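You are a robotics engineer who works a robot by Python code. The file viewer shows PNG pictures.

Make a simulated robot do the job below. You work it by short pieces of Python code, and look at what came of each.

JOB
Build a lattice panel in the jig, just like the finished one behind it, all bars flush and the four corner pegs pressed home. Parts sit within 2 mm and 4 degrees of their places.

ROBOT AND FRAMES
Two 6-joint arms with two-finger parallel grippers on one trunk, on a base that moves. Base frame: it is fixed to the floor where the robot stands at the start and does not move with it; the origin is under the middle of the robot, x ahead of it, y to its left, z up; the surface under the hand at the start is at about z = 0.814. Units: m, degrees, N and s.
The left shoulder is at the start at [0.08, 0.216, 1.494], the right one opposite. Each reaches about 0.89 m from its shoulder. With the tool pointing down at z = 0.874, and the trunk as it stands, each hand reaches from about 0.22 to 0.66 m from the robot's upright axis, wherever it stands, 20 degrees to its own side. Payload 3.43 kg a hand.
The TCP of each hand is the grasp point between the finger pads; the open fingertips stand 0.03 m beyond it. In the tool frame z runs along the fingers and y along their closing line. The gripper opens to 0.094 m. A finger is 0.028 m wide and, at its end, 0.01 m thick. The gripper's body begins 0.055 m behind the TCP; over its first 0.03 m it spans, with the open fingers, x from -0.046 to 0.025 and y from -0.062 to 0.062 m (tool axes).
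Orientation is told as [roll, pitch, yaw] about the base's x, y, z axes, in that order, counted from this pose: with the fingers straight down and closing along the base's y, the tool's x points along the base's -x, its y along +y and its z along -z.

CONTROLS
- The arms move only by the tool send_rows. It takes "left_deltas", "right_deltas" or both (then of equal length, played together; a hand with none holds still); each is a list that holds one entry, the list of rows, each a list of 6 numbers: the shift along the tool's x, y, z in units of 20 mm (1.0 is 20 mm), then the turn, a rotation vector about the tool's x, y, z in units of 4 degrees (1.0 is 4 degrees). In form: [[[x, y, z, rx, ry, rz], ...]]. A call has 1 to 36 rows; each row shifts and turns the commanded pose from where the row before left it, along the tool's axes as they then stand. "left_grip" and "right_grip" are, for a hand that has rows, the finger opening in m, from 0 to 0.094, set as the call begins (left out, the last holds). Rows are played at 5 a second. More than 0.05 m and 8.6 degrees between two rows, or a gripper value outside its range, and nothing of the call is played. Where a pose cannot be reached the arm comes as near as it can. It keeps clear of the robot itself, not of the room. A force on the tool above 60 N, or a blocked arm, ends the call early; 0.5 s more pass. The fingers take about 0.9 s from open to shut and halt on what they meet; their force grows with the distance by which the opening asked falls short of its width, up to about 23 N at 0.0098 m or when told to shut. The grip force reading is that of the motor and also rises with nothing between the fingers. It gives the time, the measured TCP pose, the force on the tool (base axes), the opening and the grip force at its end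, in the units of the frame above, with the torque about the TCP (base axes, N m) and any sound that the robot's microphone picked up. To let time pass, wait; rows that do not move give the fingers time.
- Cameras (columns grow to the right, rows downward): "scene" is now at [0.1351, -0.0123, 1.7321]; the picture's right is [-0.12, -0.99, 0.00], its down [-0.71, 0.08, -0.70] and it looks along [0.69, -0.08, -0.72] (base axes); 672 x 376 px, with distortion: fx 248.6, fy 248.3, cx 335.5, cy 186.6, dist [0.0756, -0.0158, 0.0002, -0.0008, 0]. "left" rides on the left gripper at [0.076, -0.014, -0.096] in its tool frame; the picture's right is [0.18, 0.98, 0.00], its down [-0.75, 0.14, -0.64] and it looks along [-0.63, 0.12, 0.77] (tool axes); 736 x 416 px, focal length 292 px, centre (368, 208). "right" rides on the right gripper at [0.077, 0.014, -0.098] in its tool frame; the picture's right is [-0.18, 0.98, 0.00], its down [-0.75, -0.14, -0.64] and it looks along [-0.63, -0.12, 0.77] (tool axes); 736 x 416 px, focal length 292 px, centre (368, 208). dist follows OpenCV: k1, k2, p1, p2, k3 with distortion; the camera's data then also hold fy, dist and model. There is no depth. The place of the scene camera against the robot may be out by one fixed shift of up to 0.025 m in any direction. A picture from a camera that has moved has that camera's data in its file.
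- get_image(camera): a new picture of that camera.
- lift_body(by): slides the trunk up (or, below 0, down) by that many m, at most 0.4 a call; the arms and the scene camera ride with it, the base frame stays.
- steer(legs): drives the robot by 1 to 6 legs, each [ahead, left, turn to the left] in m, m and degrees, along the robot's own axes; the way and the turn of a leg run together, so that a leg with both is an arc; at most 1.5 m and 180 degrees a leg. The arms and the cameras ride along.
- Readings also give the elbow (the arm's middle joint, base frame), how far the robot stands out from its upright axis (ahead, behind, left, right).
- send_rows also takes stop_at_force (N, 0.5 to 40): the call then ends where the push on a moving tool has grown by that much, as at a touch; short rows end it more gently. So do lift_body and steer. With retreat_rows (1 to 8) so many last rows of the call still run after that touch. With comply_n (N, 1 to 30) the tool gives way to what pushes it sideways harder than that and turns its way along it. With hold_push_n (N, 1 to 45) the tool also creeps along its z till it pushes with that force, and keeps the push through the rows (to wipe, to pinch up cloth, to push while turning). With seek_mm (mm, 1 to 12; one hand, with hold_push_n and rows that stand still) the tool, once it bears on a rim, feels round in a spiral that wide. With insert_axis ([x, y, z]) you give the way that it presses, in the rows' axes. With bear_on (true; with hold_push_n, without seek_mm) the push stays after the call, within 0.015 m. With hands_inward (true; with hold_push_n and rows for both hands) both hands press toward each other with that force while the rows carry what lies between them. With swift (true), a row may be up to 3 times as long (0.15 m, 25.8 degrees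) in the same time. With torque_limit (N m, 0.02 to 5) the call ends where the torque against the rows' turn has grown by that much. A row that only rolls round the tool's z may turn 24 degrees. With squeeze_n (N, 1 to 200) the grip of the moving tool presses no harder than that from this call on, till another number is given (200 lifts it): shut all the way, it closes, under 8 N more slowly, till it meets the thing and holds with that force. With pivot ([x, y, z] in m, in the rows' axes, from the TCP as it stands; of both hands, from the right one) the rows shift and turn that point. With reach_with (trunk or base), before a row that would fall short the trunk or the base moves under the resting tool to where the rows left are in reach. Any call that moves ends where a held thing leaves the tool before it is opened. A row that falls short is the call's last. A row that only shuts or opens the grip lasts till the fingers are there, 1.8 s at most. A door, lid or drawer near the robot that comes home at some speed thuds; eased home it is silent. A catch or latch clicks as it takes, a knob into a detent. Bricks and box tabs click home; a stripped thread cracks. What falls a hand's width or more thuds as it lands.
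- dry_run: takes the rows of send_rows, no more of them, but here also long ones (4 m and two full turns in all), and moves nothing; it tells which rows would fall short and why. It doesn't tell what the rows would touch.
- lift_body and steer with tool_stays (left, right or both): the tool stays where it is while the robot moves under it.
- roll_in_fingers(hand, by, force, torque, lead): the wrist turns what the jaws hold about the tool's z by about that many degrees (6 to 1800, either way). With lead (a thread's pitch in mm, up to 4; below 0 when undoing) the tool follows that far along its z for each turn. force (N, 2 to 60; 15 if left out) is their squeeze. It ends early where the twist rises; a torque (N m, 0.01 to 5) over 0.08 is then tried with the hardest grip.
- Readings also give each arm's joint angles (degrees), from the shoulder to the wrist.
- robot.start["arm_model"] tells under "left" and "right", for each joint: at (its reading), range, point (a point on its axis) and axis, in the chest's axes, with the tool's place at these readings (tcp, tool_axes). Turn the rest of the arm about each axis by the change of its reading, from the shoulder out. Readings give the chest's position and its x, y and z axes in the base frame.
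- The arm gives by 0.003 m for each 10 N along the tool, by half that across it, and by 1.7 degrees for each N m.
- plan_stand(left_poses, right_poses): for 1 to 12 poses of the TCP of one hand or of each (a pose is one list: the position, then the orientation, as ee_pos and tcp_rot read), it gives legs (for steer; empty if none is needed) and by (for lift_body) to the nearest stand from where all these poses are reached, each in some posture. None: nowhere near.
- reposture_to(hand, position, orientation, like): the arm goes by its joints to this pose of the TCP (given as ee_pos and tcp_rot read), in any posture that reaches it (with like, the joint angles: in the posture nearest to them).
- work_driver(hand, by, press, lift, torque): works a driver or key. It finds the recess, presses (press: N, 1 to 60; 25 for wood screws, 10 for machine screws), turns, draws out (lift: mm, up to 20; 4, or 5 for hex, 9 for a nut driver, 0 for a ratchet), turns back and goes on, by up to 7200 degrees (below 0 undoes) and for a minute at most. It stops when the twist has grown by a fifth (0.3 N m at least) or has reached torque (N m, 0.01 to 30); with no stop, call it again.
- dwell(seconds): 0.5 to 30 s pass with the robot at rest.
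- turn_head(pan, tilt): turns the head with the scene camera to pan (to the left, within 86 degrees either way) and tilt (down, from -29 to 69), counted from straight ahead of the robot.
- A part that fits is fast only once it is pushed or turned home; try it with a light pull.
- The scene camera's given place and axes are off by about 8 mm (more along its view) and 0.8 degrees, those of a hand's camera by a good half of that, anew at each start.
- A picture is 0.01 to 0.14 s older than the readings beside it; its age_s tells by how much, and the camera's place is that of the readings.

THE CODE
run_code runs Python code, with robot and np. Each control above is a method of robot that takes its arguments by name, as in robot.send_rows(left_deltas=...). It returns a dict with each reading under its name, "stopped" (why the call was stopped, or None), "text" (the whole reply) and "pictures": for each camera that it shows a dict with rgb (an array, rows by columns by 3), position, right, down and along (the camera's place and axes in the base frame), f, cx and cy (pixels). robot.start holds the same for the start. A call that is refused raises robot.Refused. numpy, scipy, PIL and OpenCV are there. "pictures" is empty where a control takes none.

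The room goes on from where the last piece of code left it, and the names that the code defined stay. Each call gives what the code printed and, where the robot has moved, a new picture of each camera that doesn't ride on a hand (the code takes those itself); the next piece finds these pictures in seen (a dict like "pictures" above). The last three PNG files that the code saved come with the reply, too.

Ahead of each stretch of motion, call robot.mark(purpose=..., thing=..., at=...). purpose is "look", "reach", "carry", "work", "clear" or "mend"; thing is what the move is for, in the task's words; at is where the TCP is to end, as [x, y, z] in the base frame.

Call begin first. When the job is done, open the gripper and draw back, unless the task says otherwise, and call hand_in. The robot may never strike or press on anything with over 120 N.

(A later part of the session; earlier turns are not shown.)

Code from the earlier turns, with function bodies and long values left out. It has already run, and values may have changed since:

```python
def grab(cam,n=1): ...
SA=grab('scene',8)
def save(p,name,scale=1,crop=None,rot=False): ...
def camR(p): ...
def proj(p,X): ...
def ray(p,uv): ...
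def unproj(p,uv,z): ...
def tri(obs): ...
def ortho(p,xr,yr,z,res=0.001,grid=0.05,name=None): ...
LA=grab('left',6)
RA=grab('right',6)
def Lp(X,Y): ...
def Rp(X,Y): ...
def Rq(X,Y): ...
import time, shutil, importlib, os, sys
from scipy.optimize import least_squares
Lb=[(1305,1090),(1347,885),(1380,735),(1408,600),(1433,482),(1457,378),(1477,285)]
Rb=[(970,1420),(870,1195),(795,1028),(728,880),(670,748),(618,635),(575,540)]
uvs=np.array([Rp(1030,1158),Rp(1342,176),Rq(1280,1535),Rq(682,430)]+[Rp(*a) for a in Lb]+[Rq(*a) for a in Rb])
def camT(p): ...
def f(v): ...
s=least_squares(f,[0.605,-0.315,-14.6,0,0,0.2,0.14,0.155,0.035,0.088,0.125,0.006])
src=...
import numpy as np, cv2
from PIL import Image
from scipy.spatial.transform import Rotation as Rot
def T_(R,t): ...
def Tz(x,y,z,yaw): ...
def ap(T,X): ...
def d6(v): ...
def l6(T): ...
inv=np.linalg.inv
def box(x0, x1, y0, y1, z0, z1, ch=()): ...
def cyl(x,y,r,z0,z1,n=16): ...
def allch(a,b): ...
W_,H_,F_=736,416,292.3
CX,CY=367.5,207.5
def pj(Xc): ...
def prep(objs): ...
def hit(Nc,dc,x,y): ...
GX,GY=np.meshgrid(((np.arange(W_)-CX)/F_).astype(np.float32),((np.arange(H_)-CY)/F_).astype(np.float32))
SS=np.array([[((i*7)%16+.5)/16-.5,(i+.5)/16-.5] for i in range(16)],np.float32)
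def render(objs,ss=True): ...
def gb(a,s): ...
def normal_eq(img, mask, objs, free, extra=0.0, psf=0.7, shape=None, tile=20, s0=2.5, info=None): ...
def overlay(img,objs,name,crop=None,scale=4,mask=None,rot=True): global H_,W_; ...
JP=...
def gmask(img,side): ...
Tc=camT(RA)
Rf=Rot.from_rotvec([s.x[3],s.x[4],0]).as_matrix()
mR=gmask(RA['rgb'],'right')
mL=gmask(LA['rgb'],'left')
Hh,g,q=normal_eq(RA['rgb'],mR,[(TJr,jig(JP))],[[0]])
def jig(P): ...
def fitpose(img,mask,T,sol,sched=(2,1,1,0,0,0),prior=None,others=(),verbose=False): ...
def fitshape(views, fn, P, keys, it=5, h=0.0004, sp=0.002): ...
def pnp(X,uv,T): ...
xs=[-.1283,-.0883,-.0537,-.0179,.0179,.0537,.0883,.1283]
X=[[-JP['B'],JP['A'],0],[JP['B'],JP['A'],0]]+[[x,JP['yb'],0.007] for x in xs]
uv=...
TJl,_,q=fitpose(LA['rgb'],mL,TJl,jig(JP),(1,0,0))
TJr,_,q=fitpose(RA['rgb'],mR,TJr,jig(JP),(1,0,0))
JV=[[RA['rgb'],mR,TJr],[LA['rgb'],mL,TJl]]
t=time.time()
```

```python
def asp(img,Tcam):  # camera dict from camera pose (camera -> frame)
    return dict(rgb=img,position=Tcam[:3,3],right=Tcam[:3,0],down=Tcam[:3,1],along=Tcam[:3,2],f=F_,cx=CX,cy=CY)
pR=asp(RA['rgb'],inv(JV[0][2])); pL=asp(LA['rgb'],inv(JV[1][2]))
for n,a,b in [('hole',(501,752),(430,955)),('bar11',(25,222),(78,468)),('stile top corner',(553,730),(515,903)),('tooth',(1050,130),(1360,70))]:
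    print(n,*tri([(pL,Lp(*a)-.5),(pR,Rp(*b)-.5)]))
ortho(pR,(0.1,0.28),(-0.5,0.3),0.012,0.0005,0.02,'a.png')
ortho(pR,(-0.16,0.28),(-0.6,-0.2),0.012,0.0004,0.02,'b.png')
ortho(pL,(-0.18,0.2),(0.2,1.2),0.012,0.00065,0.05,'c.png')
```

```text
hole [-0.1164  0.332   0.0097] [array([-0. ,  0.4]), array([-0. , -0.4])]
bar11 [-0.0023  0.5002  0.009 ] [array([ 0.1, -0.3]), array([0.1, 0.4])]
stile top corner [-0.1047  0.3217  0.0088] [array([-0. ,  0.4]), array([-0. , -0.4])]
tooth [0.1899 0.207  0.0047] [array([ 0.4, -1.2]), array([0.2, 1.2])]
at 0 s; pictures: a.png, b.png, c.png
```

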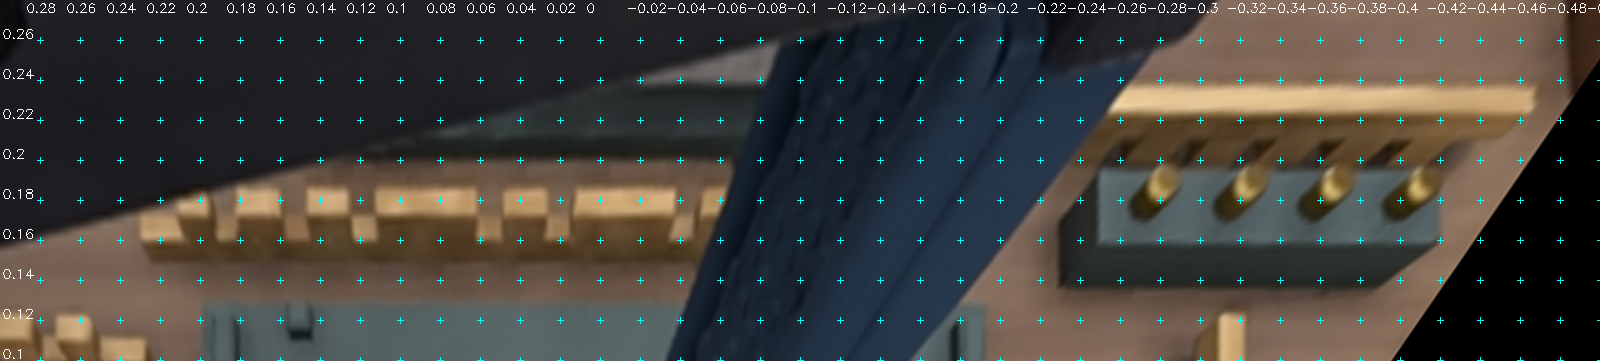

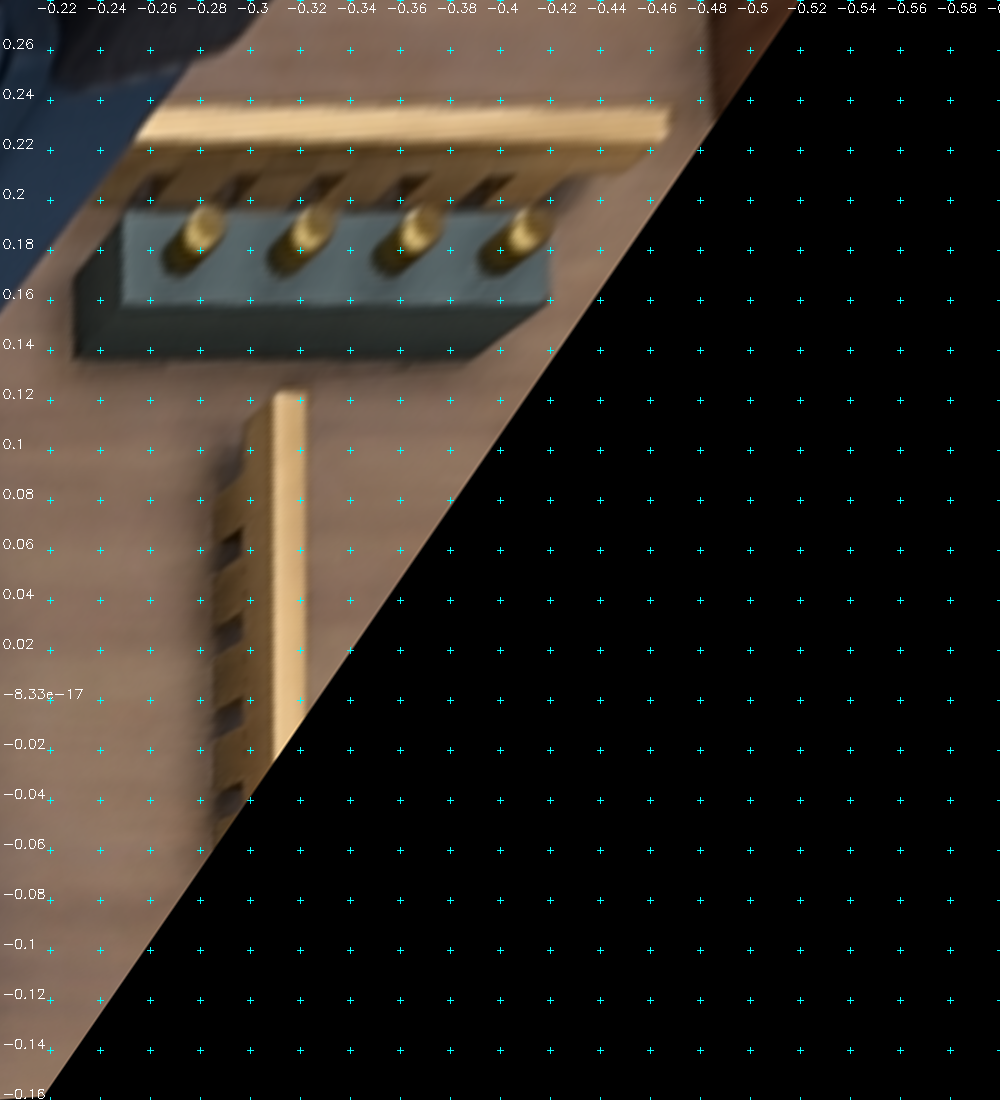

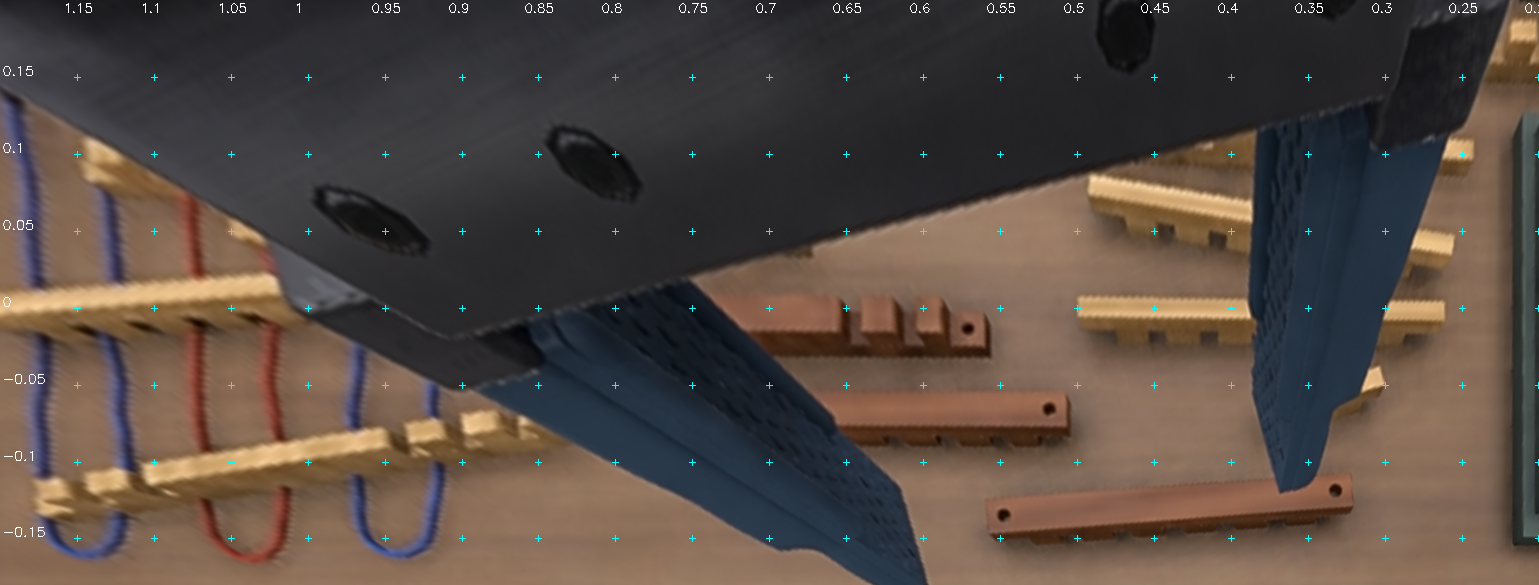

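```python
BP=dict(L=0.184,w=0.012,W=0.022,h=0.024,nw=0.0128,lap=0.0225,c=0.0015,cv=0.0015,n0=0.133,n1=0.097,n2=0.029,n3=-0.006,n4=-0.066,n5=-0.102,n6=-0.137,
        C=0.121,p=0.0358,S=0.042,hr=0.004,cl=0.0,hm=0.012)
def comb(L,w,h,cuts,up,P,ex=()):
    # cuts: list of (a,b) removed half-height spans; bar frame: x along, z=0 at the bottom
    hm=P['hm'] if up else h-P['hm']
    S=[box(-L,L,-w/2,w/2,0,hm) if up else box(-L,L,-w/2,w/2,hm,h)]
    cuts=sorted(cuts)
    for (a0,b0),(a1,b1) in zip(cuts[:-1],cuts[1:]):
        ch=[(0,s,1 if up else -1,P['c'],P['cv']) for s in(1,-1)]
        S.append(box(b0,a1,-w/2,w/2,hm-1e-4,h,ch) if up else box(b0,a1,-w/2,w/2,0,hm+1e-4,ch))
    return S+list(ex)
def bar(kind,P=None):
    P=P or BP; n=P['nw']/2;h=P['h']
    if kind in('long','longc','rail'):
        ns=[P['n%d'%i] for i in((0,1,2,3,4,5,6) if kind=='longc' else (0,1,4,5,6))];L=P['L']
        cuts=[(-L,-L+P['lap']),(L-P['lap'],L)]+[(a-n,a+n) for a in ns]
        ex=[cyl(s*(L-P['W']/2),0,P['hr'],P['hm']-.001,P['hm']+1e-5,12) for s in(1,-1)] if kind=='rail' else []
        return comb(L,P['W'] if kind=='rail' else P['w'],h,cuts,True,P,ex)
    if kind in('cross','stile'):
        L=P['C'];cuts=[(-L,-L+P['lap']),(L-P['lap'],L)]+[(k*P['p']-n,k*P['p']+n) for k in range(-2,3)]
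        ex=[cyl(s*(L-P['W']/2),0,P['hr'],h-.001,h+1e-5,12) for s in(1,-1)] if kind=='stile' else []
        return comb(L,P['W'] if kind=='stile' else P['w'],h,cuts,False,P,ex)
    L=P['S'];return comb(L,P['w'],h,[(-L,-P['p']+n),(-n,n),(P['p']-n,L)],False,P)
ZT=-0.0122
FLAT=[.01,.01,.0003,.002,.002,.05]
init={'13':('longc',0.178,0.049,-90,'R'),'15':('cross',0.001,-0.312,0,'R'),'14':('cross',0.224,-0.343,90,'R'),'11':('cross',0.0,0.382,90,'L'),'8':('stile',-0.124,0.443,93.5,'L'),'6':('rail',-0.006,0.745,-90,'L')}
BV={}
ims=[]
for k,(kind,x,y,yaw,c) in init.items():
    img,m,TJ=JV[0 if c=='R' else 1][:3]
    T,_,q=fitpose(img,m,TJ@Tz(x,y,ZT,yaw),bar(kind),(3,2,2,1,1,0,0),prior=FLAT)
    W=inv(TJ)@T;print(k,W[:3,3],Rot.from_matrix(W[:3,:3]).as_euler('xyz',degrees=True),q);BV[k]=[img,m,T,FLAT]
    ims.append(overlay(img,[(T,bar(kind))],None,mask=m,scale=5))
def stack(ims,name,W=1600):
    rows=[];cur=[];w=0
    for im in ims:
        if w+im.shape[1]>W and cur: rows.append(cur);cur=[];w=0
        cur.append(im);w+=im.shape[1]
    rows.append(cur);out=[]
    for r in rows:
        h=max(i.shape[0] for i in r);o=np.zeros((h,W,3),np.uint8);x=0
        for i in r: o[:i.shape[0],x:x+i.shape[1]]=i[:,:W-x];x+=i.shape[1]
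        out.append(o)
    Image.fromarray(np.vstack(out)).save(name)
stack(ims,'a.png')
```

```text
13 [ 0.1794  0.0511 -0.0121] [  0.126    0.0799 -90.0144] (np.float64(8.22241966063911), 1938)
15 [ 0.002  -0.3154 -0.0122] [-0.0723 -0.0004  0.1044] (np.float64(9.714876511575488), 2073)
14 [ 0.231  -0.3462 -0.0122] [-0.1366 -0.0267 90.3901] (np.float64(9.983730222082825), 1913)
11 [-0.0004  0.3815 -0.0126] [-0.0514 -0.0407 89.7468] (np.float64(11.333251553366427), 1561)
8 [-0.1257  0.4409 -0.0135] [-0.1916  0.0602 94.3036] (np.float64(8.340008232993423), 2862)
6 [-0.0026  0.7471 -0.0124] [  0.111   -0.0015 -89.9801] (np.float64(11.272930147296126), 1294)
at 0 s; pictures: none, as the robot has not moved
```

```python
def fitshape(views,P,keys,it=5,h=0.0004,sp=0.002,verbose=True):
    # views: list of dict(img,mask,T,fn,prior,T0)
    for k in range(it):
        n=len(keys);HS=np.eye(n)/sp**2;gS=np.zeros(n);back=[];qs=[]
        for v in views:
            T=v['T'];fn=v['fn'];base=fn(P);use=[];sh=[]
            for i,a in enumerate(keys):
                A,B=fn({**P,a:P[a]+h}),fn({**P,a:P[a]-h})
                if any(np.abs(x[1]-y[1]).max()>1e-9 for x,y in zip(A,B)): use.append(i);sh.append(([(T,A)],[(T,B)],h))
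            H1,g1,q=normal_eq(v['img'],v['mask'],[(T,base)],[[0]],shape=sh);qs.append(round(float(q[0]),2))
            ix=np.r_[np.arange(6),6+np.array(use)];Hh=np.zeros((6+n,6+n));g=np.zeros(6+n);Hh[np.ix_(ix,ix)]=H1;g[ix]=g1
            Pm=np.diag(1/np.array(v['prior'])**2);g6=g[:6]-Pm@l6(inv(v.get('T0',T))@T)
            Ai=inv(Hh[:6,:6]+Pm);C=Hh[:6,6:]
            HS+=Hh[6:,6:]-C.T@Ai@C;gS+=g[6:]-C.T@Ai@g6;back.append((Ai,C,g6))
        d=np.linalg.solve(HS,gS)
        for a,x in zip(keys,d): P[a]=float(max(P[a]+x,0.00045) if a[0]=='c' else P[a]+x)
        for v,(Ai,C,g) in zip(views,back): v['T']=v['T']@d6(Ai@(g-C@d))
        if verbose: print(qs,np.abs(d).max().round(5))
    sd=np.sqrt(np.diag(inv(HS)));print({a:(round(P[a]*1e3,2),round(float(x)*1e3,2)) for a,x in zip(keys,sd)})
VB=[dict(img=v[0],mask=v[1],T=v[2],T0=v[2],prior=FLAT,fn=(lambda P,k=init[k][0]:bar(k,P))) for k,v in BV.items()]
t=time.time();fitshape(VB,BP,['w','W','h','hm','nw','lap','c','cv','n1','n2','n3','n4','n5','n6','n0','C','hr'],it=5);print(time.time()-t)
stack([overlay(v['img'],[(v['T'],v['fn'](BP))],None,mask=v['mask'],scale=5) for v in VB],'a.png')
```

```text
[8.17, 9.7, 9.95, 11.35, 8.31, 11.21] 0.00131
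[6.79, 9.57, 9.71, 10.8, 7.57, 10.48] 0.00124
[6.13, 9.57, 9.53, 10.44, 7.4, 9.83] 0.00089
[5.92, 9.54, 9.36, 10.44, 7.33, 9.34] 0.0007
[5.82, 9.46, 9.09, 10.48, 7.24, 8.76] 0.00065
{'w': (12.61, 0.06), 'W': (22.31, 0.13), 'h': (22.06, 0.06), 'hm': (11.69, 0.11), 'nw': (11.8, 0.15), 'lap': (22.32, 0.28), 'c': (1.48, 0.22), 'cv': (0.45, 0.24), 'n1': (98.7, 0.24), 'n2': (32.81, 0.3), 'n3': (-2.23, 0.33), 'n4': (-66.43, 0.34), 'n5': (-101.18, 0.37), 'n6': (-138.67, 0.65), 'n0': (135.32, 0.29), 'C': (120.43, 0.12), 'hr': (3.92, 0.1)}
17.81047224998474
at 0 s; pictures: none, as the robot has not moved
```

View /workdir/runs/start0/a.png

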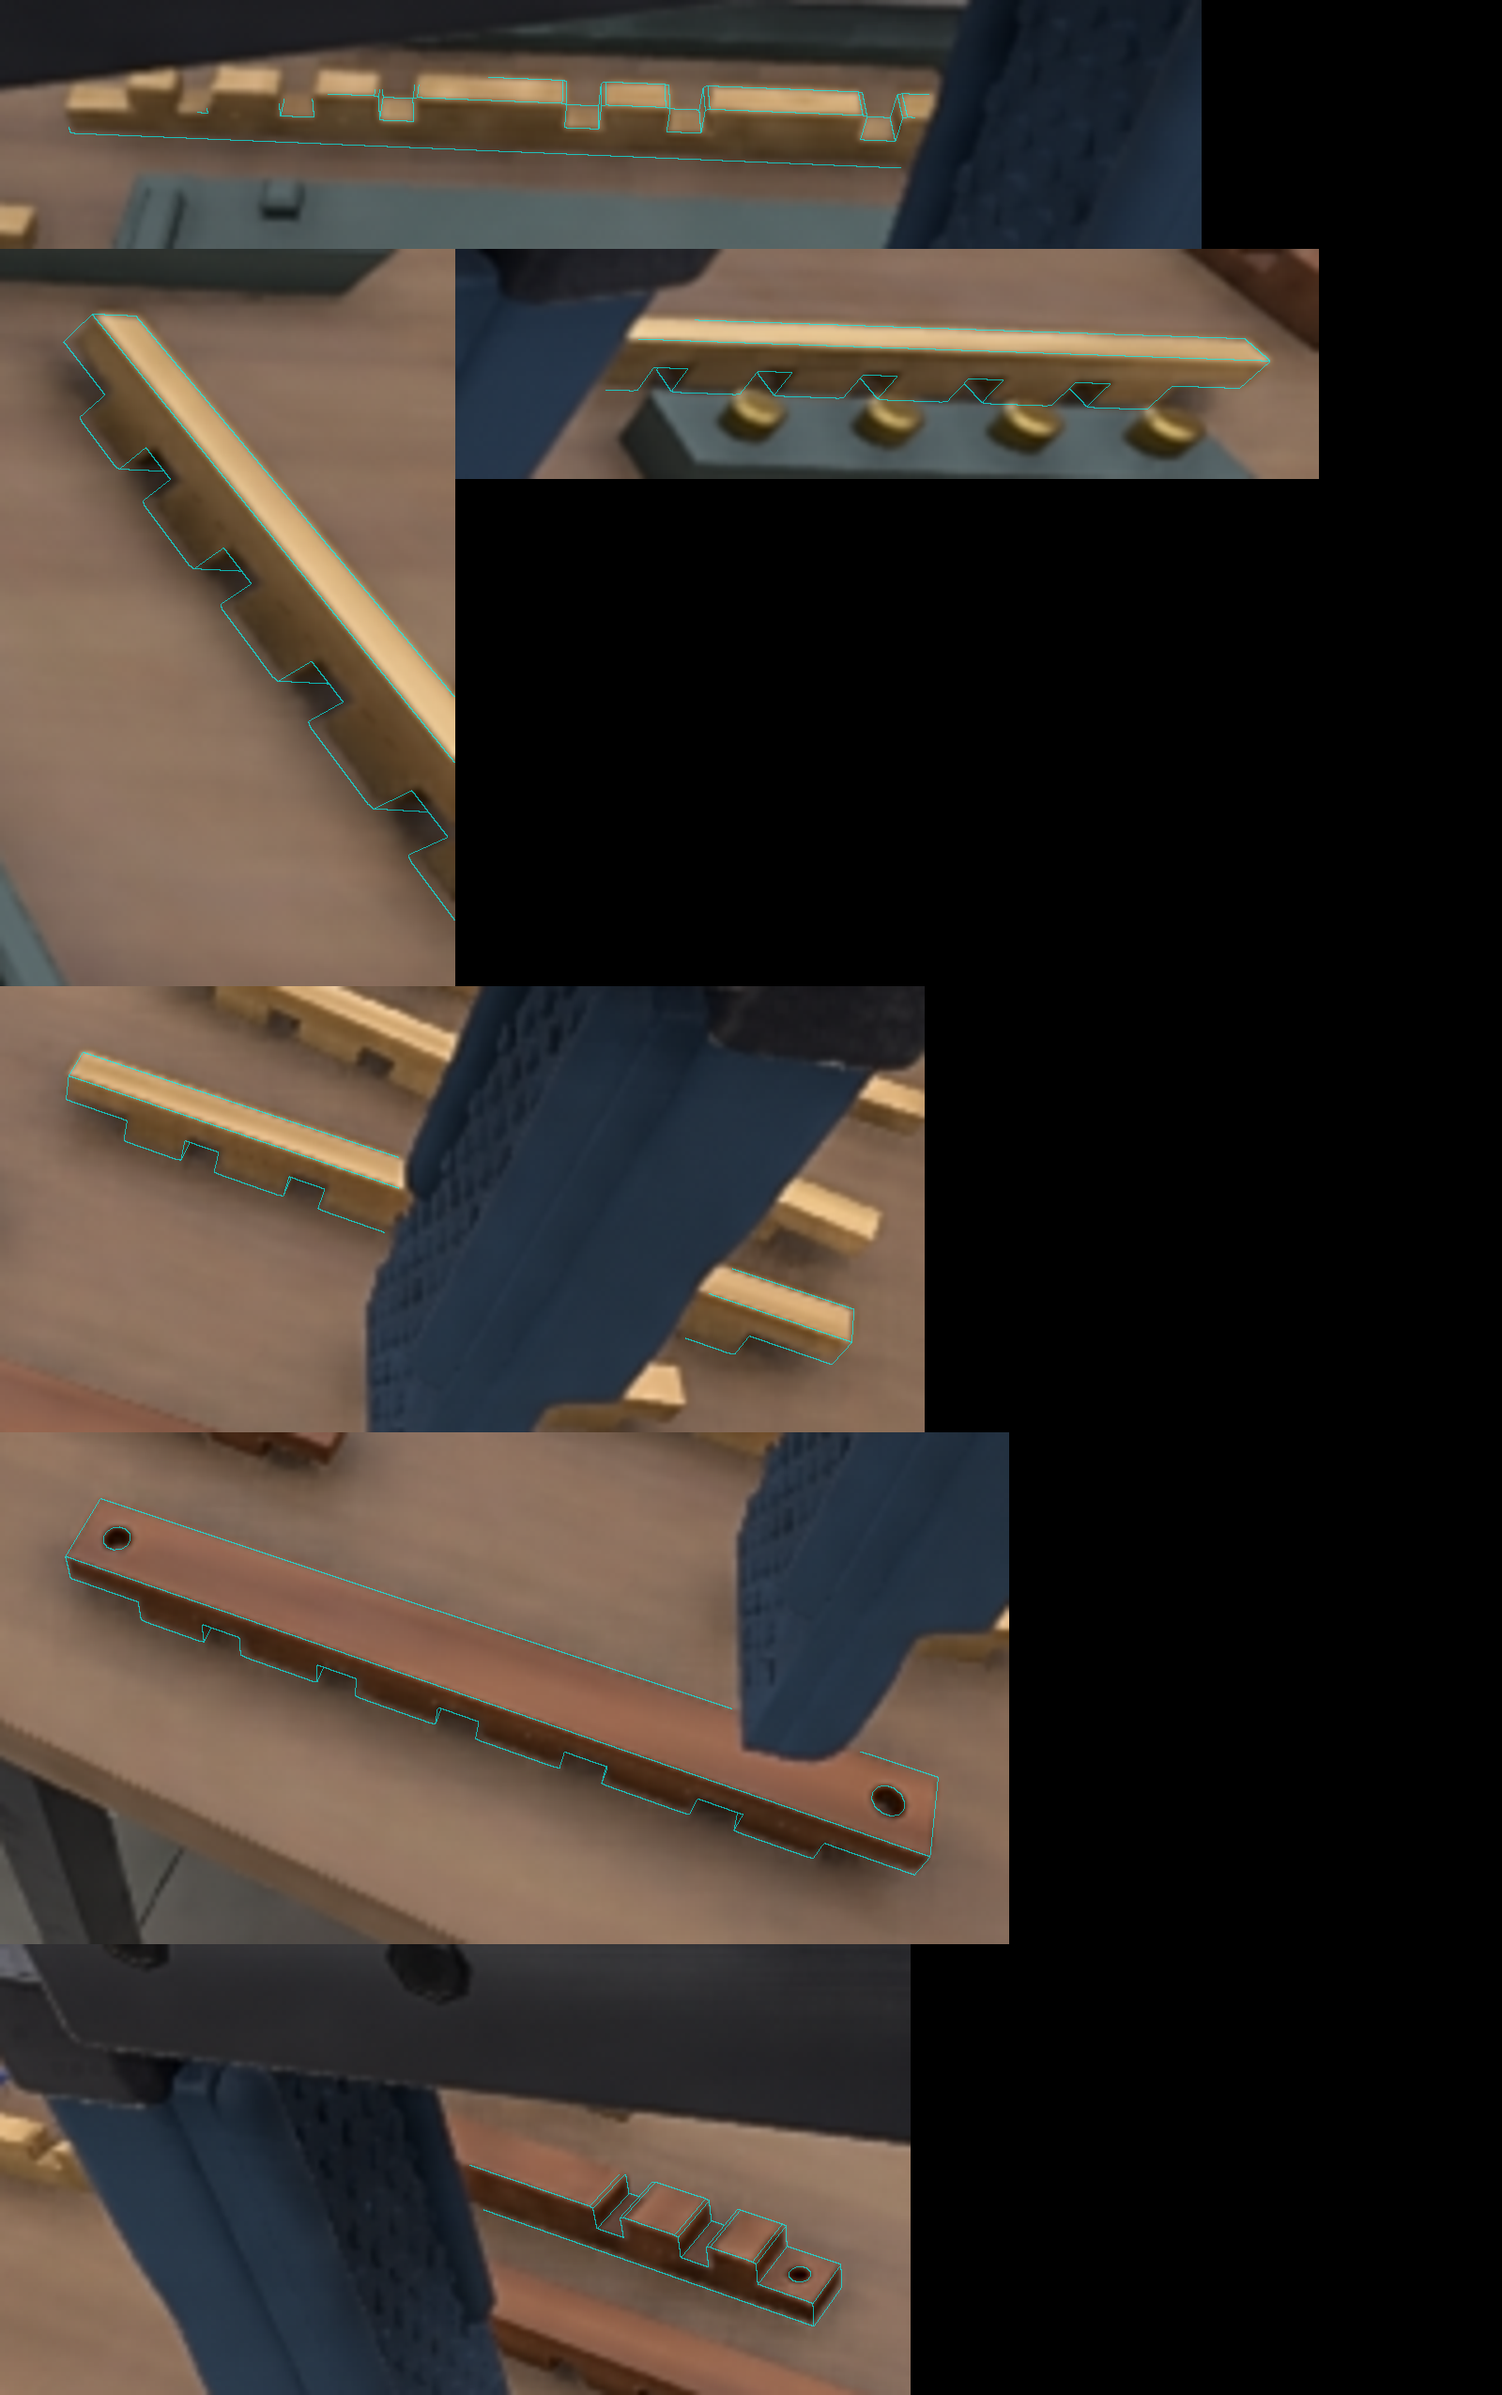

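```python
robot.mark(purpose="look",thing="table edge and legs before driving up to the jig",at=[0.511,-0.206,1.02])
r=robot.turn_head(pan=0,tilt=62)
print(r['text'])
SB=grab('scene',4); save(SB,'a.png',2.3)
```

```text
time: 1.2
left_ee_pos: [0.5055, 0.1646, 1.0468]
left_tcp_rot: [0.0, 0.1, 0.0]
left_force: [0.1, -0.6, 0.1]
left_ft_torque: [0.03, 0.01, -0.02]
left_gripper_width: 0.0941
left_grip_force: 0.0
left_joint angles: [-6.9, 14.3, 0.0, 100.8, 0.0, -115.1, 6.9]
left_elbow: [0.2038, 0.2013, 1.1532]
right_ee_pos: [0.5113, -0.2065, 1.0199]
right_tcp_rot: [0.1, 0.0, -0.1]
right_force: [0.7, -0.7, 0.7]
right_ft_torque: [0.01, 0.02, 0.01]
right_gripper_width: 0.094
right_grip_force: 0.0
right_joint angles: [-1.4, 13.5, 0.0, 96.9, 0.0, -110.4, 1.4]
right_elbow: [0.1994, -0.2128, 1.1512]
trunk travel left (down, up): [-0.825, 0.015]
robot x, y, heading: [0.0011, 0.0012, 0.2]
stands out: [0.557, 0.332, 0.304, 0.305]
chest position: [0.0009, 0.0002, 1.4942]
chest axes: [[1.0, 0.0, -0.0001], [0.0, 1.0, 0.0], [0.0001, 0.0, 1.0]]
head pan, tilt: [0.0, 61.9]
at 1 s; pictures: scene, a.png
```

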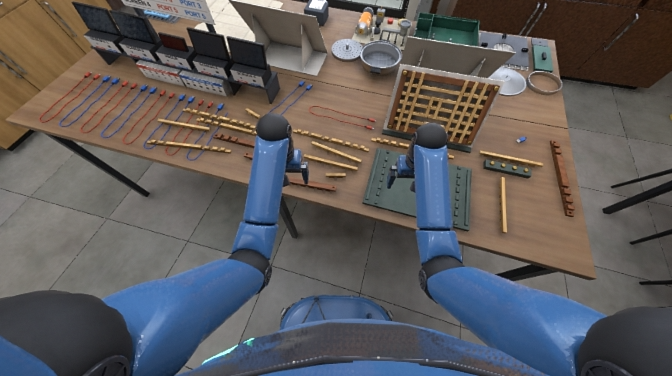

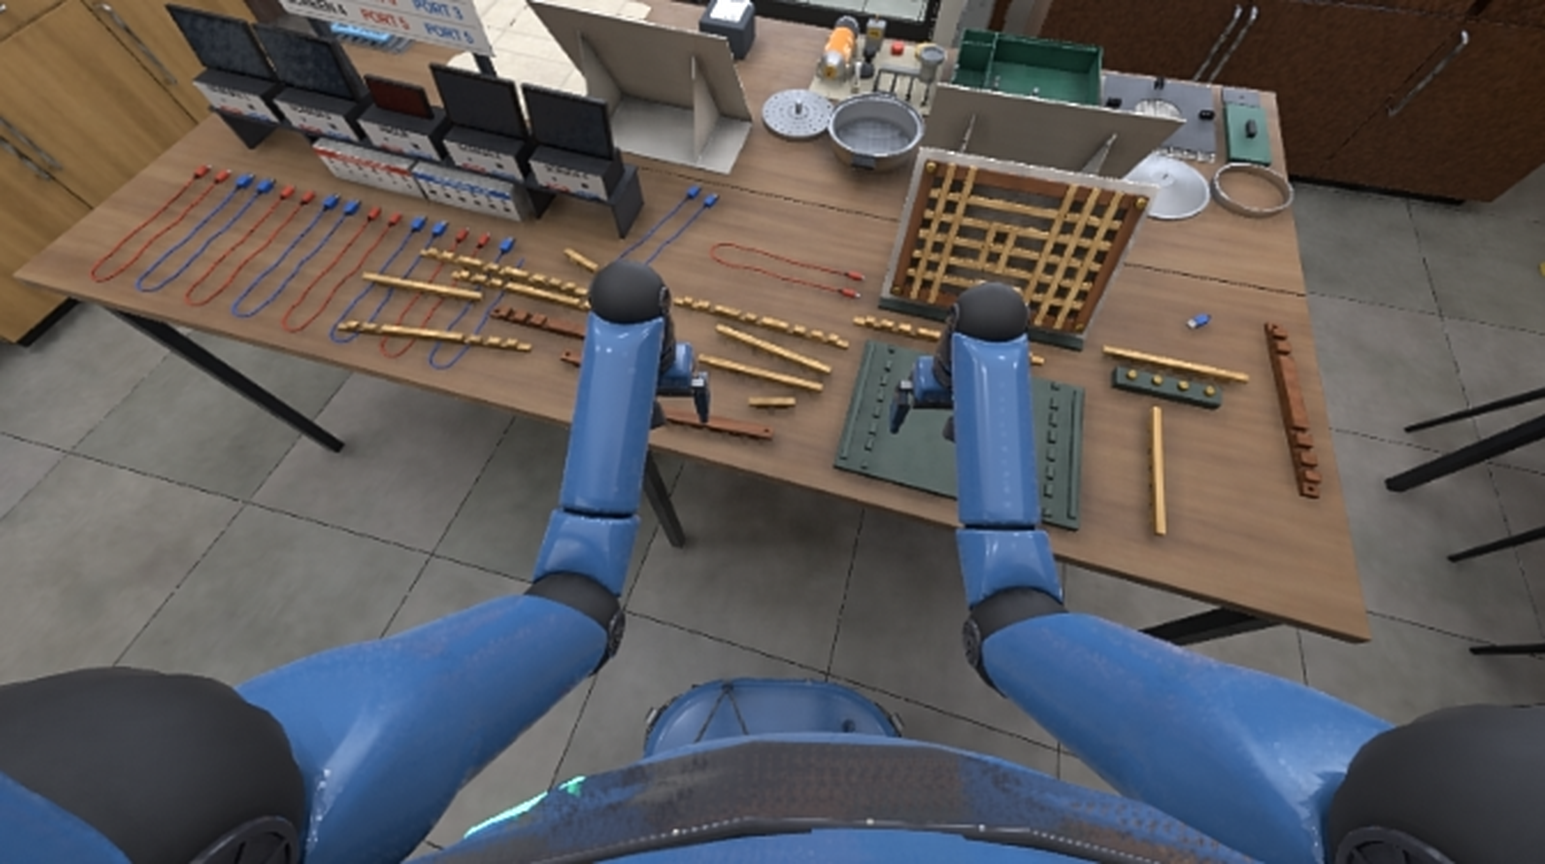

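```python
for z in (0.1,0.25,0.4): print(z,unproj(SB,np.array([[770,678],[700,685],[645,725],[840,685],[900,725]])/2.3,z)[:,:2].round(3).tolist())
# scene camera pose in the jig frame from known points
def scene_fit(p,X,uv,TJ):
    def mk(v):
        T=inv(TJ)@camT(p)@d6(v); q=dict(p); q.update(position=T[:3,3],right=T[:3,0],down=T[:3,1],along=T[:3,2]); return q
    r=least_squares(lambda v:np.r_[(proj(mk(v),X)-uv).ravel()/0.5,v[:3]/0.015,v[3:]/0.015],np.zeros(6));print(r.x,np.round(r.fun[:-6]*.5,1));return mk(r.x)
TJ=Tz(0.6115,-0.317,0.815,-14.75)
A,B=JP['A'],JP['B']
X=[[-B,A,0],[B,A,0],[-B,-A,0],[B,-A,0],[-0.1164,0.332,0.0097],[-0.0023,0.5002,0.009],[-0.1185,-0.3155,0.01],[0.122,-0.315,0.01]]
uv=np.array([[835,464],[867,340],[1079,526],[1084,386],[768,431],[700,358],[1160,533],[1157,408]])/2.3-.5
sJ=scene_fit(SB,X,uv,TJ)
ortho(sJ,(-0.22,0.42),(0.15,1.3),0.008,0.00072,0.05,'a.png')
ortho(sJ,(-0.22,0.5),(-0.7,0.4),0.008,0.0007,0.05,'b.png')
print(unproj(sJ,np.array([[678,545],[340,448]])/2.3,-0.815))
print(unproj(sJ,np.array([[15,272],[660,447],[1371,636],[880,308],[1083,348]])/2.3,ZT))
```

```text
0.1 [[0.247, 0.004], [0.232, 0.182], [0.145, 0.31], [0.232, -0.174], [0.145, -0.315]]
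0.25 [[0.234, 0.004], [0.22, 0.165], [0.142, 0.281], [0.22, -0.157], [0.142, -0.286]]
0.4 [[0.222, 0.003], [0.209, 0.148], [0.139, 0.252], [0.209, -0.141], [0.139, -0.256]]
[-0.0126  0.007  -0.0208  0.0096 -0.0115 -0.0221] [-0.5  0.   0.2 -0.7  0.6  1.   0.8  0.1 -0.1 -0.1  0.1  0.5 -0.3 -0.4 -0.8 -0.5]
[[-0.1506  0.612  -0.815 ]
 [-0.1391  1.7759 -0.815 ]]
[[-0.1779  1.8508 -0.0122]
 [-0.1925  0.509  -0.0122]
 [-0.187  -0.6051 -0.0122]
 [ 0.2336  0.1924 -0.0122]
 [ 0.2399 -0.2031 -0.0122]]
at 1 s; pictures: a.png, b.png
```

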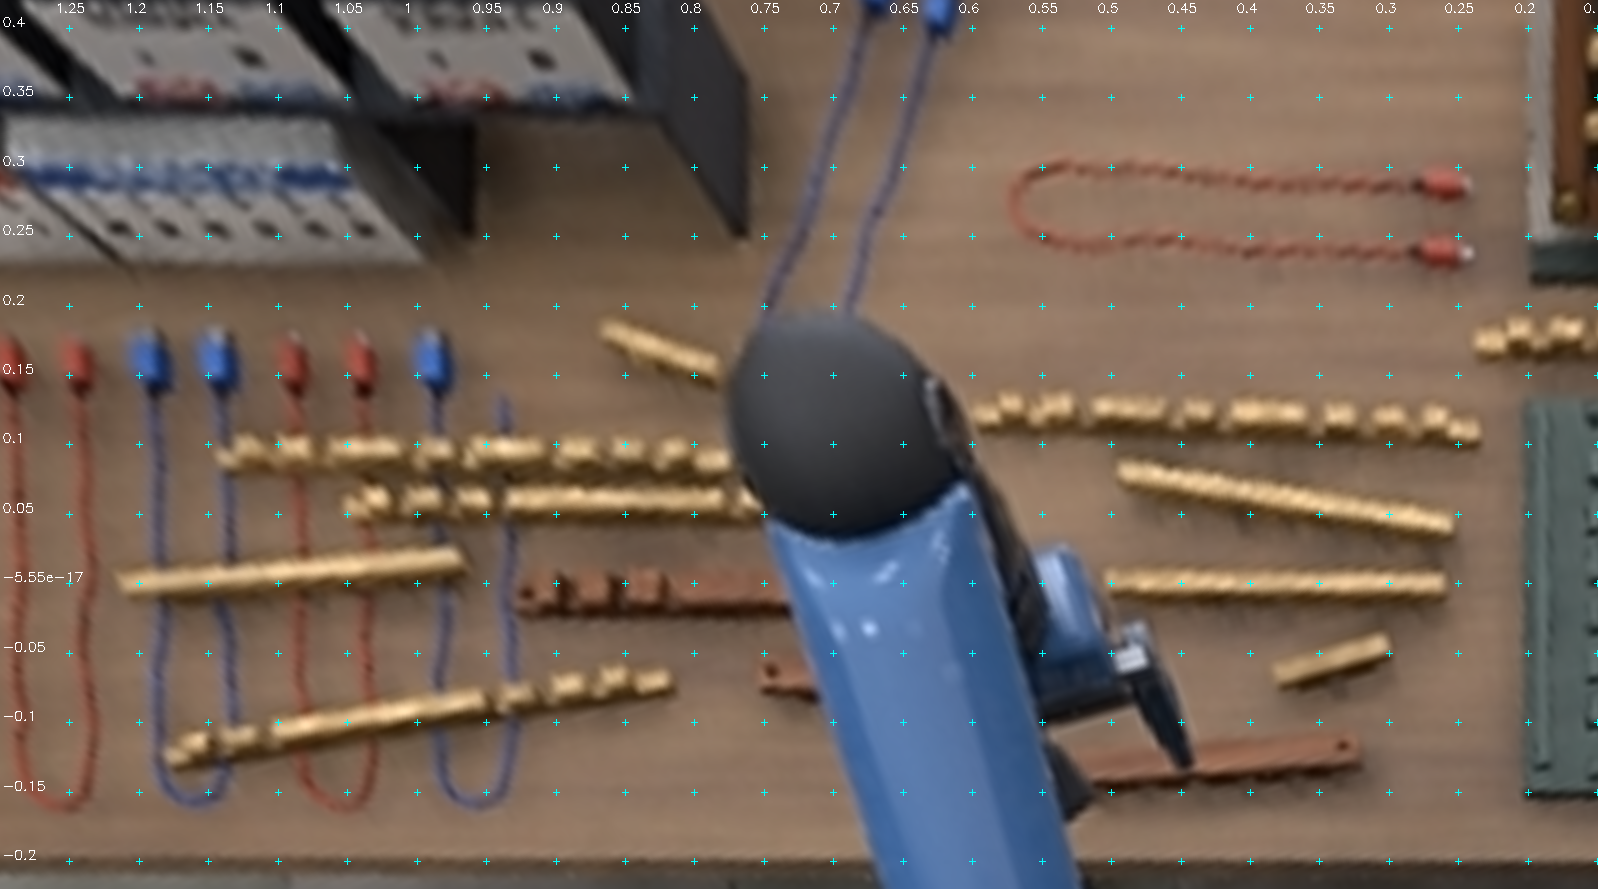

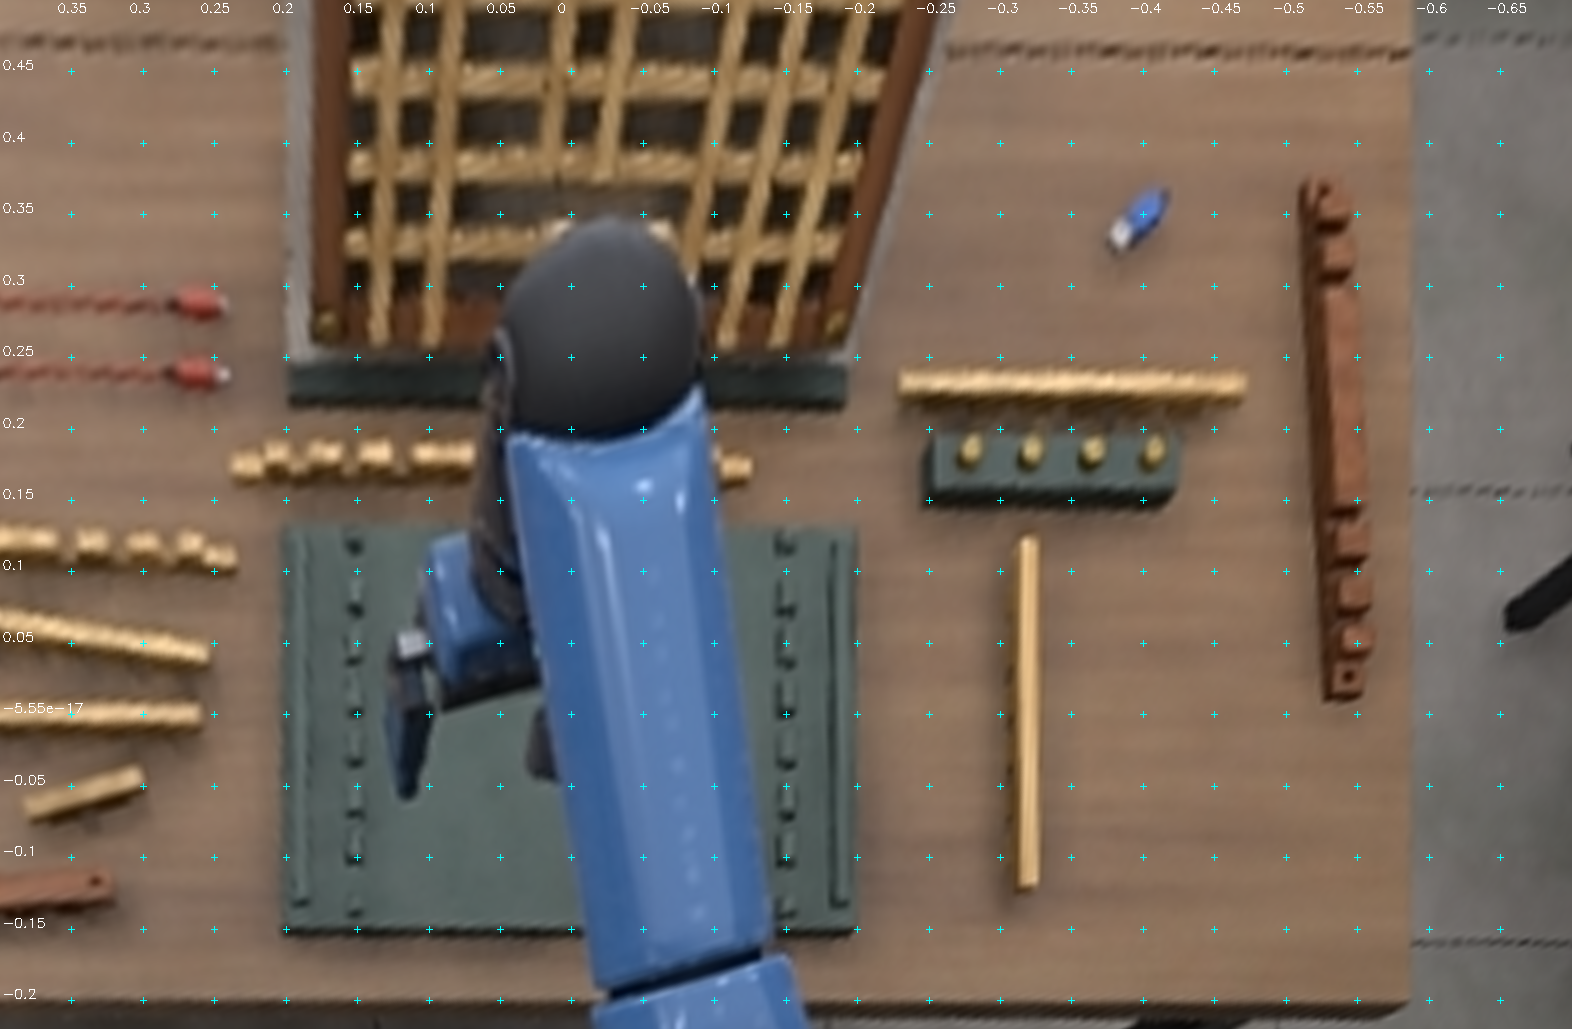

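```python
import pickle
PARTS={'1':('long',-0.092,0.998,98.4),'2':('cross',0.011,1.09,94),'3':('longc',0.095,0.96,90),'4':('long',0.062,0.868,-90),'5':('short',0.17,0.825,72),
'6':('rail',-0.003,0.747,-90),'7':('stile',-0.064,0.63,90),'8':('stile',-0.126,0.441,94.3),'9':('longc',0.122,0.42,88),'10':('cross',0.063,0.375,81),
'11':('cross',0,0.3815,90),'12':('short',-0.055,0.342,108),'13':('longc',0.179,0.051,-90),'14':('cross',0.231,-0.346,90.3),'15':('cross',0.002,-0.315,0),'16':('rail',0.192,-0.538,3)}
R0_=np.diag([-1.,1,-1])
def readT(r,h): return T_(Rot.from_euler('xyz',r[h+'_tcp_rot'],degrees=True).as_matrix()@R0_,r[h+'_ee_pos'])
LOG=[];PICS=[]
def snap(h,n=3,tag=''):
    p=grab(h,n);d=dict(h=h,img=p['rgb'],Tc=camT(p),mask=gmask(p['rgb'],h),r=LAST,tag=tag,i=len(PICS));PICS.append(d);return d
def brief(r,hs=('left','right')):
    print('t',r['time'],'stopped',r['stopped'],'base',r['robot x, y, heading'],'chest',r['chest position'],{k:r[k] for k in r if 'sound' in k or 'heard' in k})
    for h in hs: print(' ',h,r[h+'_ee_pos'],r[h+'_tcp_rot'],'F',r[h+'_force'],'M',r[h+'_ft_torque'],'w',r[h+'_gripper_width'],r[h+'_grip_force'],'q',r[h+'_joint angles'])
LAST=robot.start
PICS.append(dict(h='right',img=RA['rgb'],Tc=camT(RA),mask=mR,r=LAST,tag='start',i=0,TJ=JV[0][2]))
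PICS.append(dict(h='left',img=LA['rgb'],Tc=camT(LA),mask=mL,r=LAST,tag='start',i=1,TJ=JV[1][2]))
def chestT(r): return T_(np.array(r['chest axes']).T,r['chest position'])
def drive(v,u,head=0,**kw):
    global LAST
    C=chestT(LAST);yaw=np.degrees(np.arctan2(C[1,0],C[0,0]));B=Tz(C[0,3],C[1,3],0,yaw)
    G=TJ@Tz(v,u,0,head);d=(inv(B)@G)[:2,3];th=(np.degrees(np.arctan2(G[1,0],G[0,0]))-yaw)
    a=np.radians(th)/2;Rm=np.array([[np.cos(a),np.sin(a)],[-np.sin(a),np.cos(a)]]);c=Rm@d/np.sinc(a/np.pi)
    LAST=robot.steer(legs=[[float(c[0]),float(c[1]),float(th)]],**kw);LOG.append(LAST)
    C=inv(TJ)@chestT(LAST);print('leg',c,th,'-> stand',C[:2,3],np.degrees(np.arctan2(C[1,0],C[0,0])).round(2));return LAST
robot.mark(purpose="reach",thing="frame rail at the right of the jig",at=ap(TJ,[0.071,-0.306,0.205]).tolist())
r=drive(-0.44,-0.10); print(r['text'], r['pictures'].keys())
a=snap('right',4,'drive1');b=snap('left',4,'drive1')
save(a['img'],'a.png',2,rot=True);save(b['img'],'b.png',2,rot=True)
```

```text
leg [ 0.1975 -0.2797] -14.749999999999998 -> stand [-0.4464 -0.098 ] -0.15
time: 3.8
left_ee_pos: [0.6854, -0.2705, 1.0485]
left_tcp_rot: [-0.1, 0.0, -14.9]
left_force: [-0.4, 0.4, 1.3]
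left_ft_torque: [-0.04, 0.03, 0.03]
left_gripper_width: 0.0941
left_grip_force: 0.0
left_joint angles: [-6.9, 14.3, 0.0, 100.8, 0.0, -115.1, 6.9]
left_elbow: [0.4063, -0.1629, 1.1555]
right_ee_pos: [0.5955, -0.6298, 1.0203]
right_tcp_rot: [0.0, -0.1, -14.9]
right_force: [0.2, 0.4, 0.5]
right_ft_torque: [0.01, -0.01, 0.02]
right_gripper_width: 0.094
right_grip_force: 0.0
right_joint angles: [-1.4, 13.5, 0.0, 96.9, 0.0, -110.4, 1.4]
right_elbow: [0.2944, -0.5594, 1.1508]
trunk travel left (down, up): [-0.825, 0.015]
robot x, y, heading: [0.1567, -0.3021, -15.1]
stands out: [0.556, 0.387, 0.355, 0.351]
chest position: [0.1549, -0.2981, 1.4934]
chest axes: [[0.9664, -0.2572, 0.0009], [0.2572, 0.9663, -0.0019], [-0.0004, 0.0021, 1.0]]
head pan, tilt: [0.0, 61.9] dict_keys([])
at 4 s; pictures: scene, a.png, b.png
```

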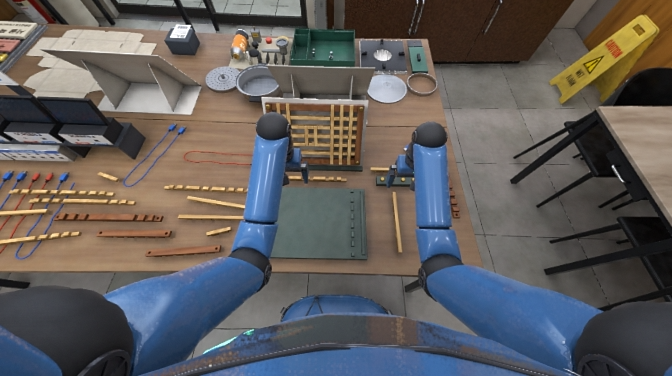

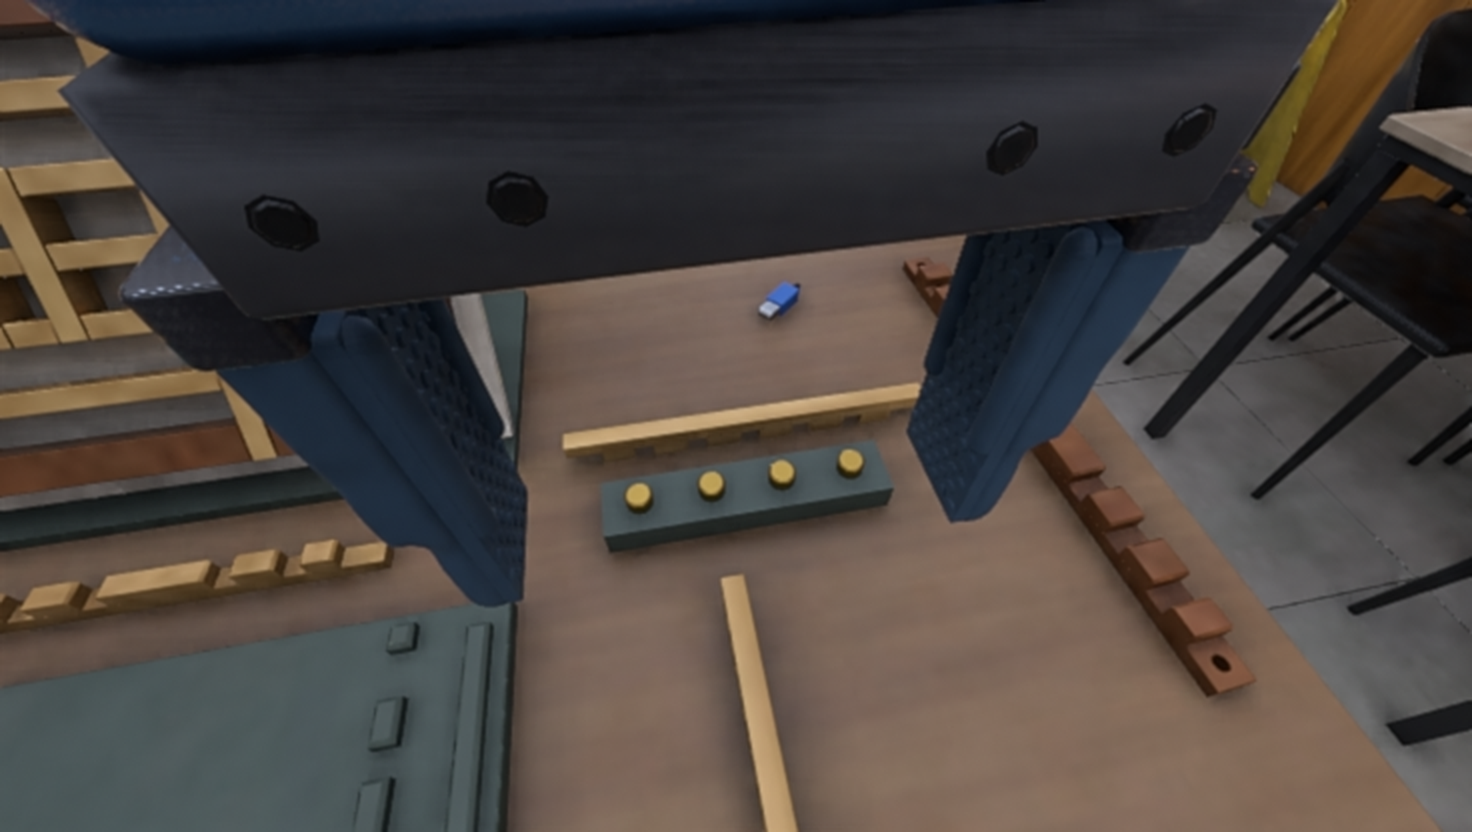

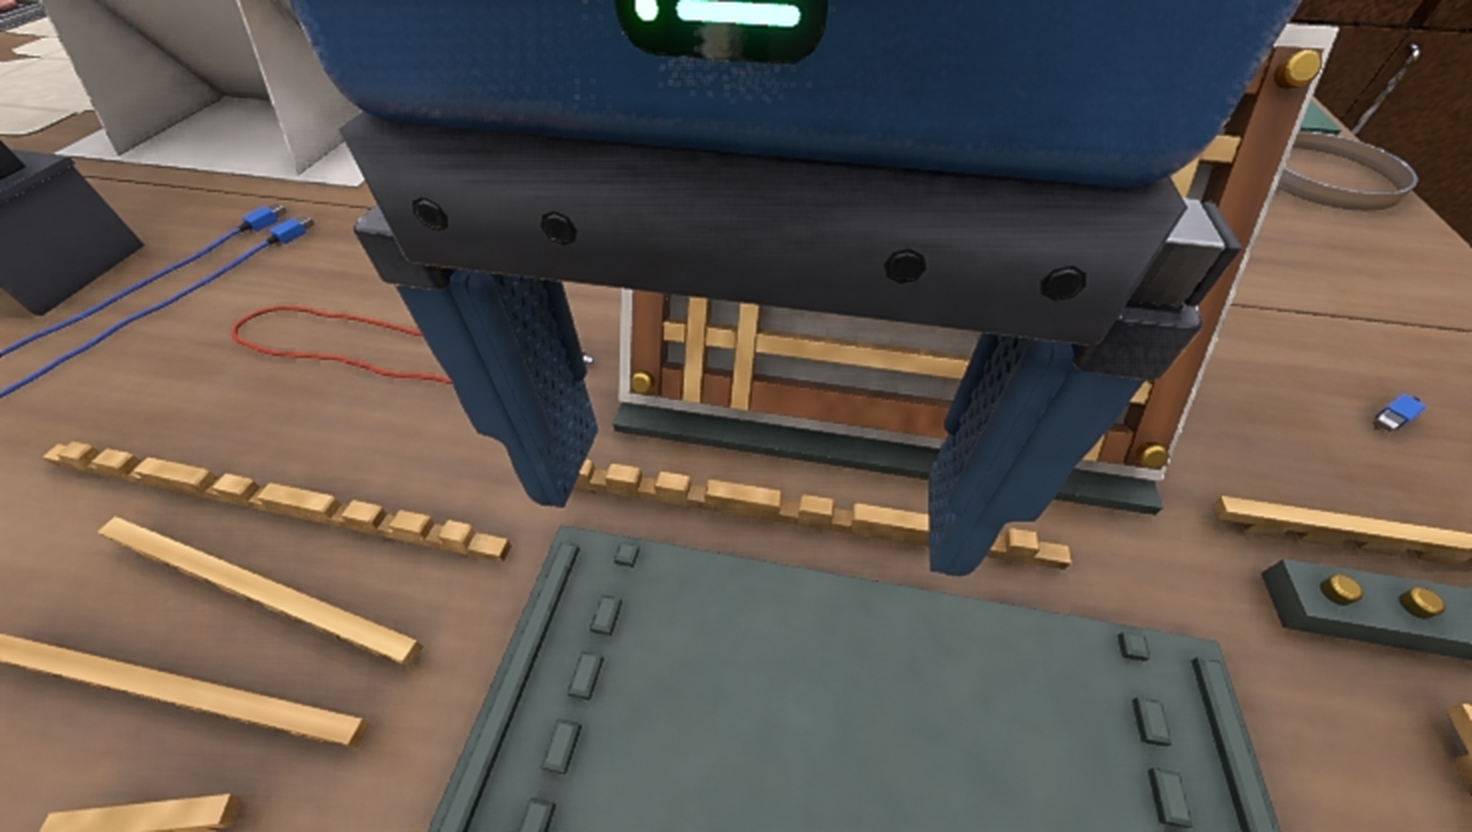

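```python
a2=snap('right',4,'drive1b');b2=snap('left',4,'drive1b')
print(l6(inv(a['Tc'])@a2['Tc']),l6(inv(b['Tc'])@b2['Tc']), np.abs(a['img']-a2['img']).mean())
def eul(T): return np.r_[T[:3,3]*1e3,Rot.from_matrix(T[:3,:3]).as_euler('xyz',degrees=True)].round(2)
E={'right':inv(PICS[0]['Tc'])@TJ@inv(JV[0][2]),'left':inv(PICS[1]['Tc'])@TJ@inv(JV[1][2])}
print({k:eul(v) for k,v in E.items()})
ims=[]
for d in (a2,b2):
    T,Hh,q=fitpose(d['img'],d['mask'],inv(d['Tc']@E[d['h']])@TJ,jig(JP),(3,2,2,1,1,0,0,0));d['TJ']=T;d['HJ']=Hh
    print(q,eul(d['Tc']@T),eul(inv(TJ)@d['Tc']@E[d['h']]@T),np.sqrt(np.diag(inv(Hh)))*1e3)
    ims.append(overlay(d['img'],[(T,jig(JP))],None,mask=d['mask'],scale=3.5))
stack(ims,'a.png')
```

```text
[-0. -0.  0. -0.  0.  0.] [ 0.  0.  0.  0. -0. -0.] 5.2488027
{'right': array([-1.58, -0.13,  0.68,  0.08,  0.33,  0.29]), 'left': array([  4.16,  -9.89, -24.82,  -1.22,   1.15,  -0.4 ])}
(np.float64(6.152762433421283), 5029) [ 594.72 -322.7   841.15   -1.65    5.09  -15.14] [-14.67  -9.24  27.74  -1.2    5.09  -0.36] [0.5705 0.4204 1.5585 4.8961 6.5929 2.5786]
(np.float64(4.695749090741691), 9429) [ 619.94 -322.8   806.03   -1.67    0.17  -15.13] [-6.97  1.95  3.53 -0.82 -0.91  0.65] [0.1244 0.174  0.1989 1.5668 2.1586 0.7683]
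at 4 s; pictures: a.png
```

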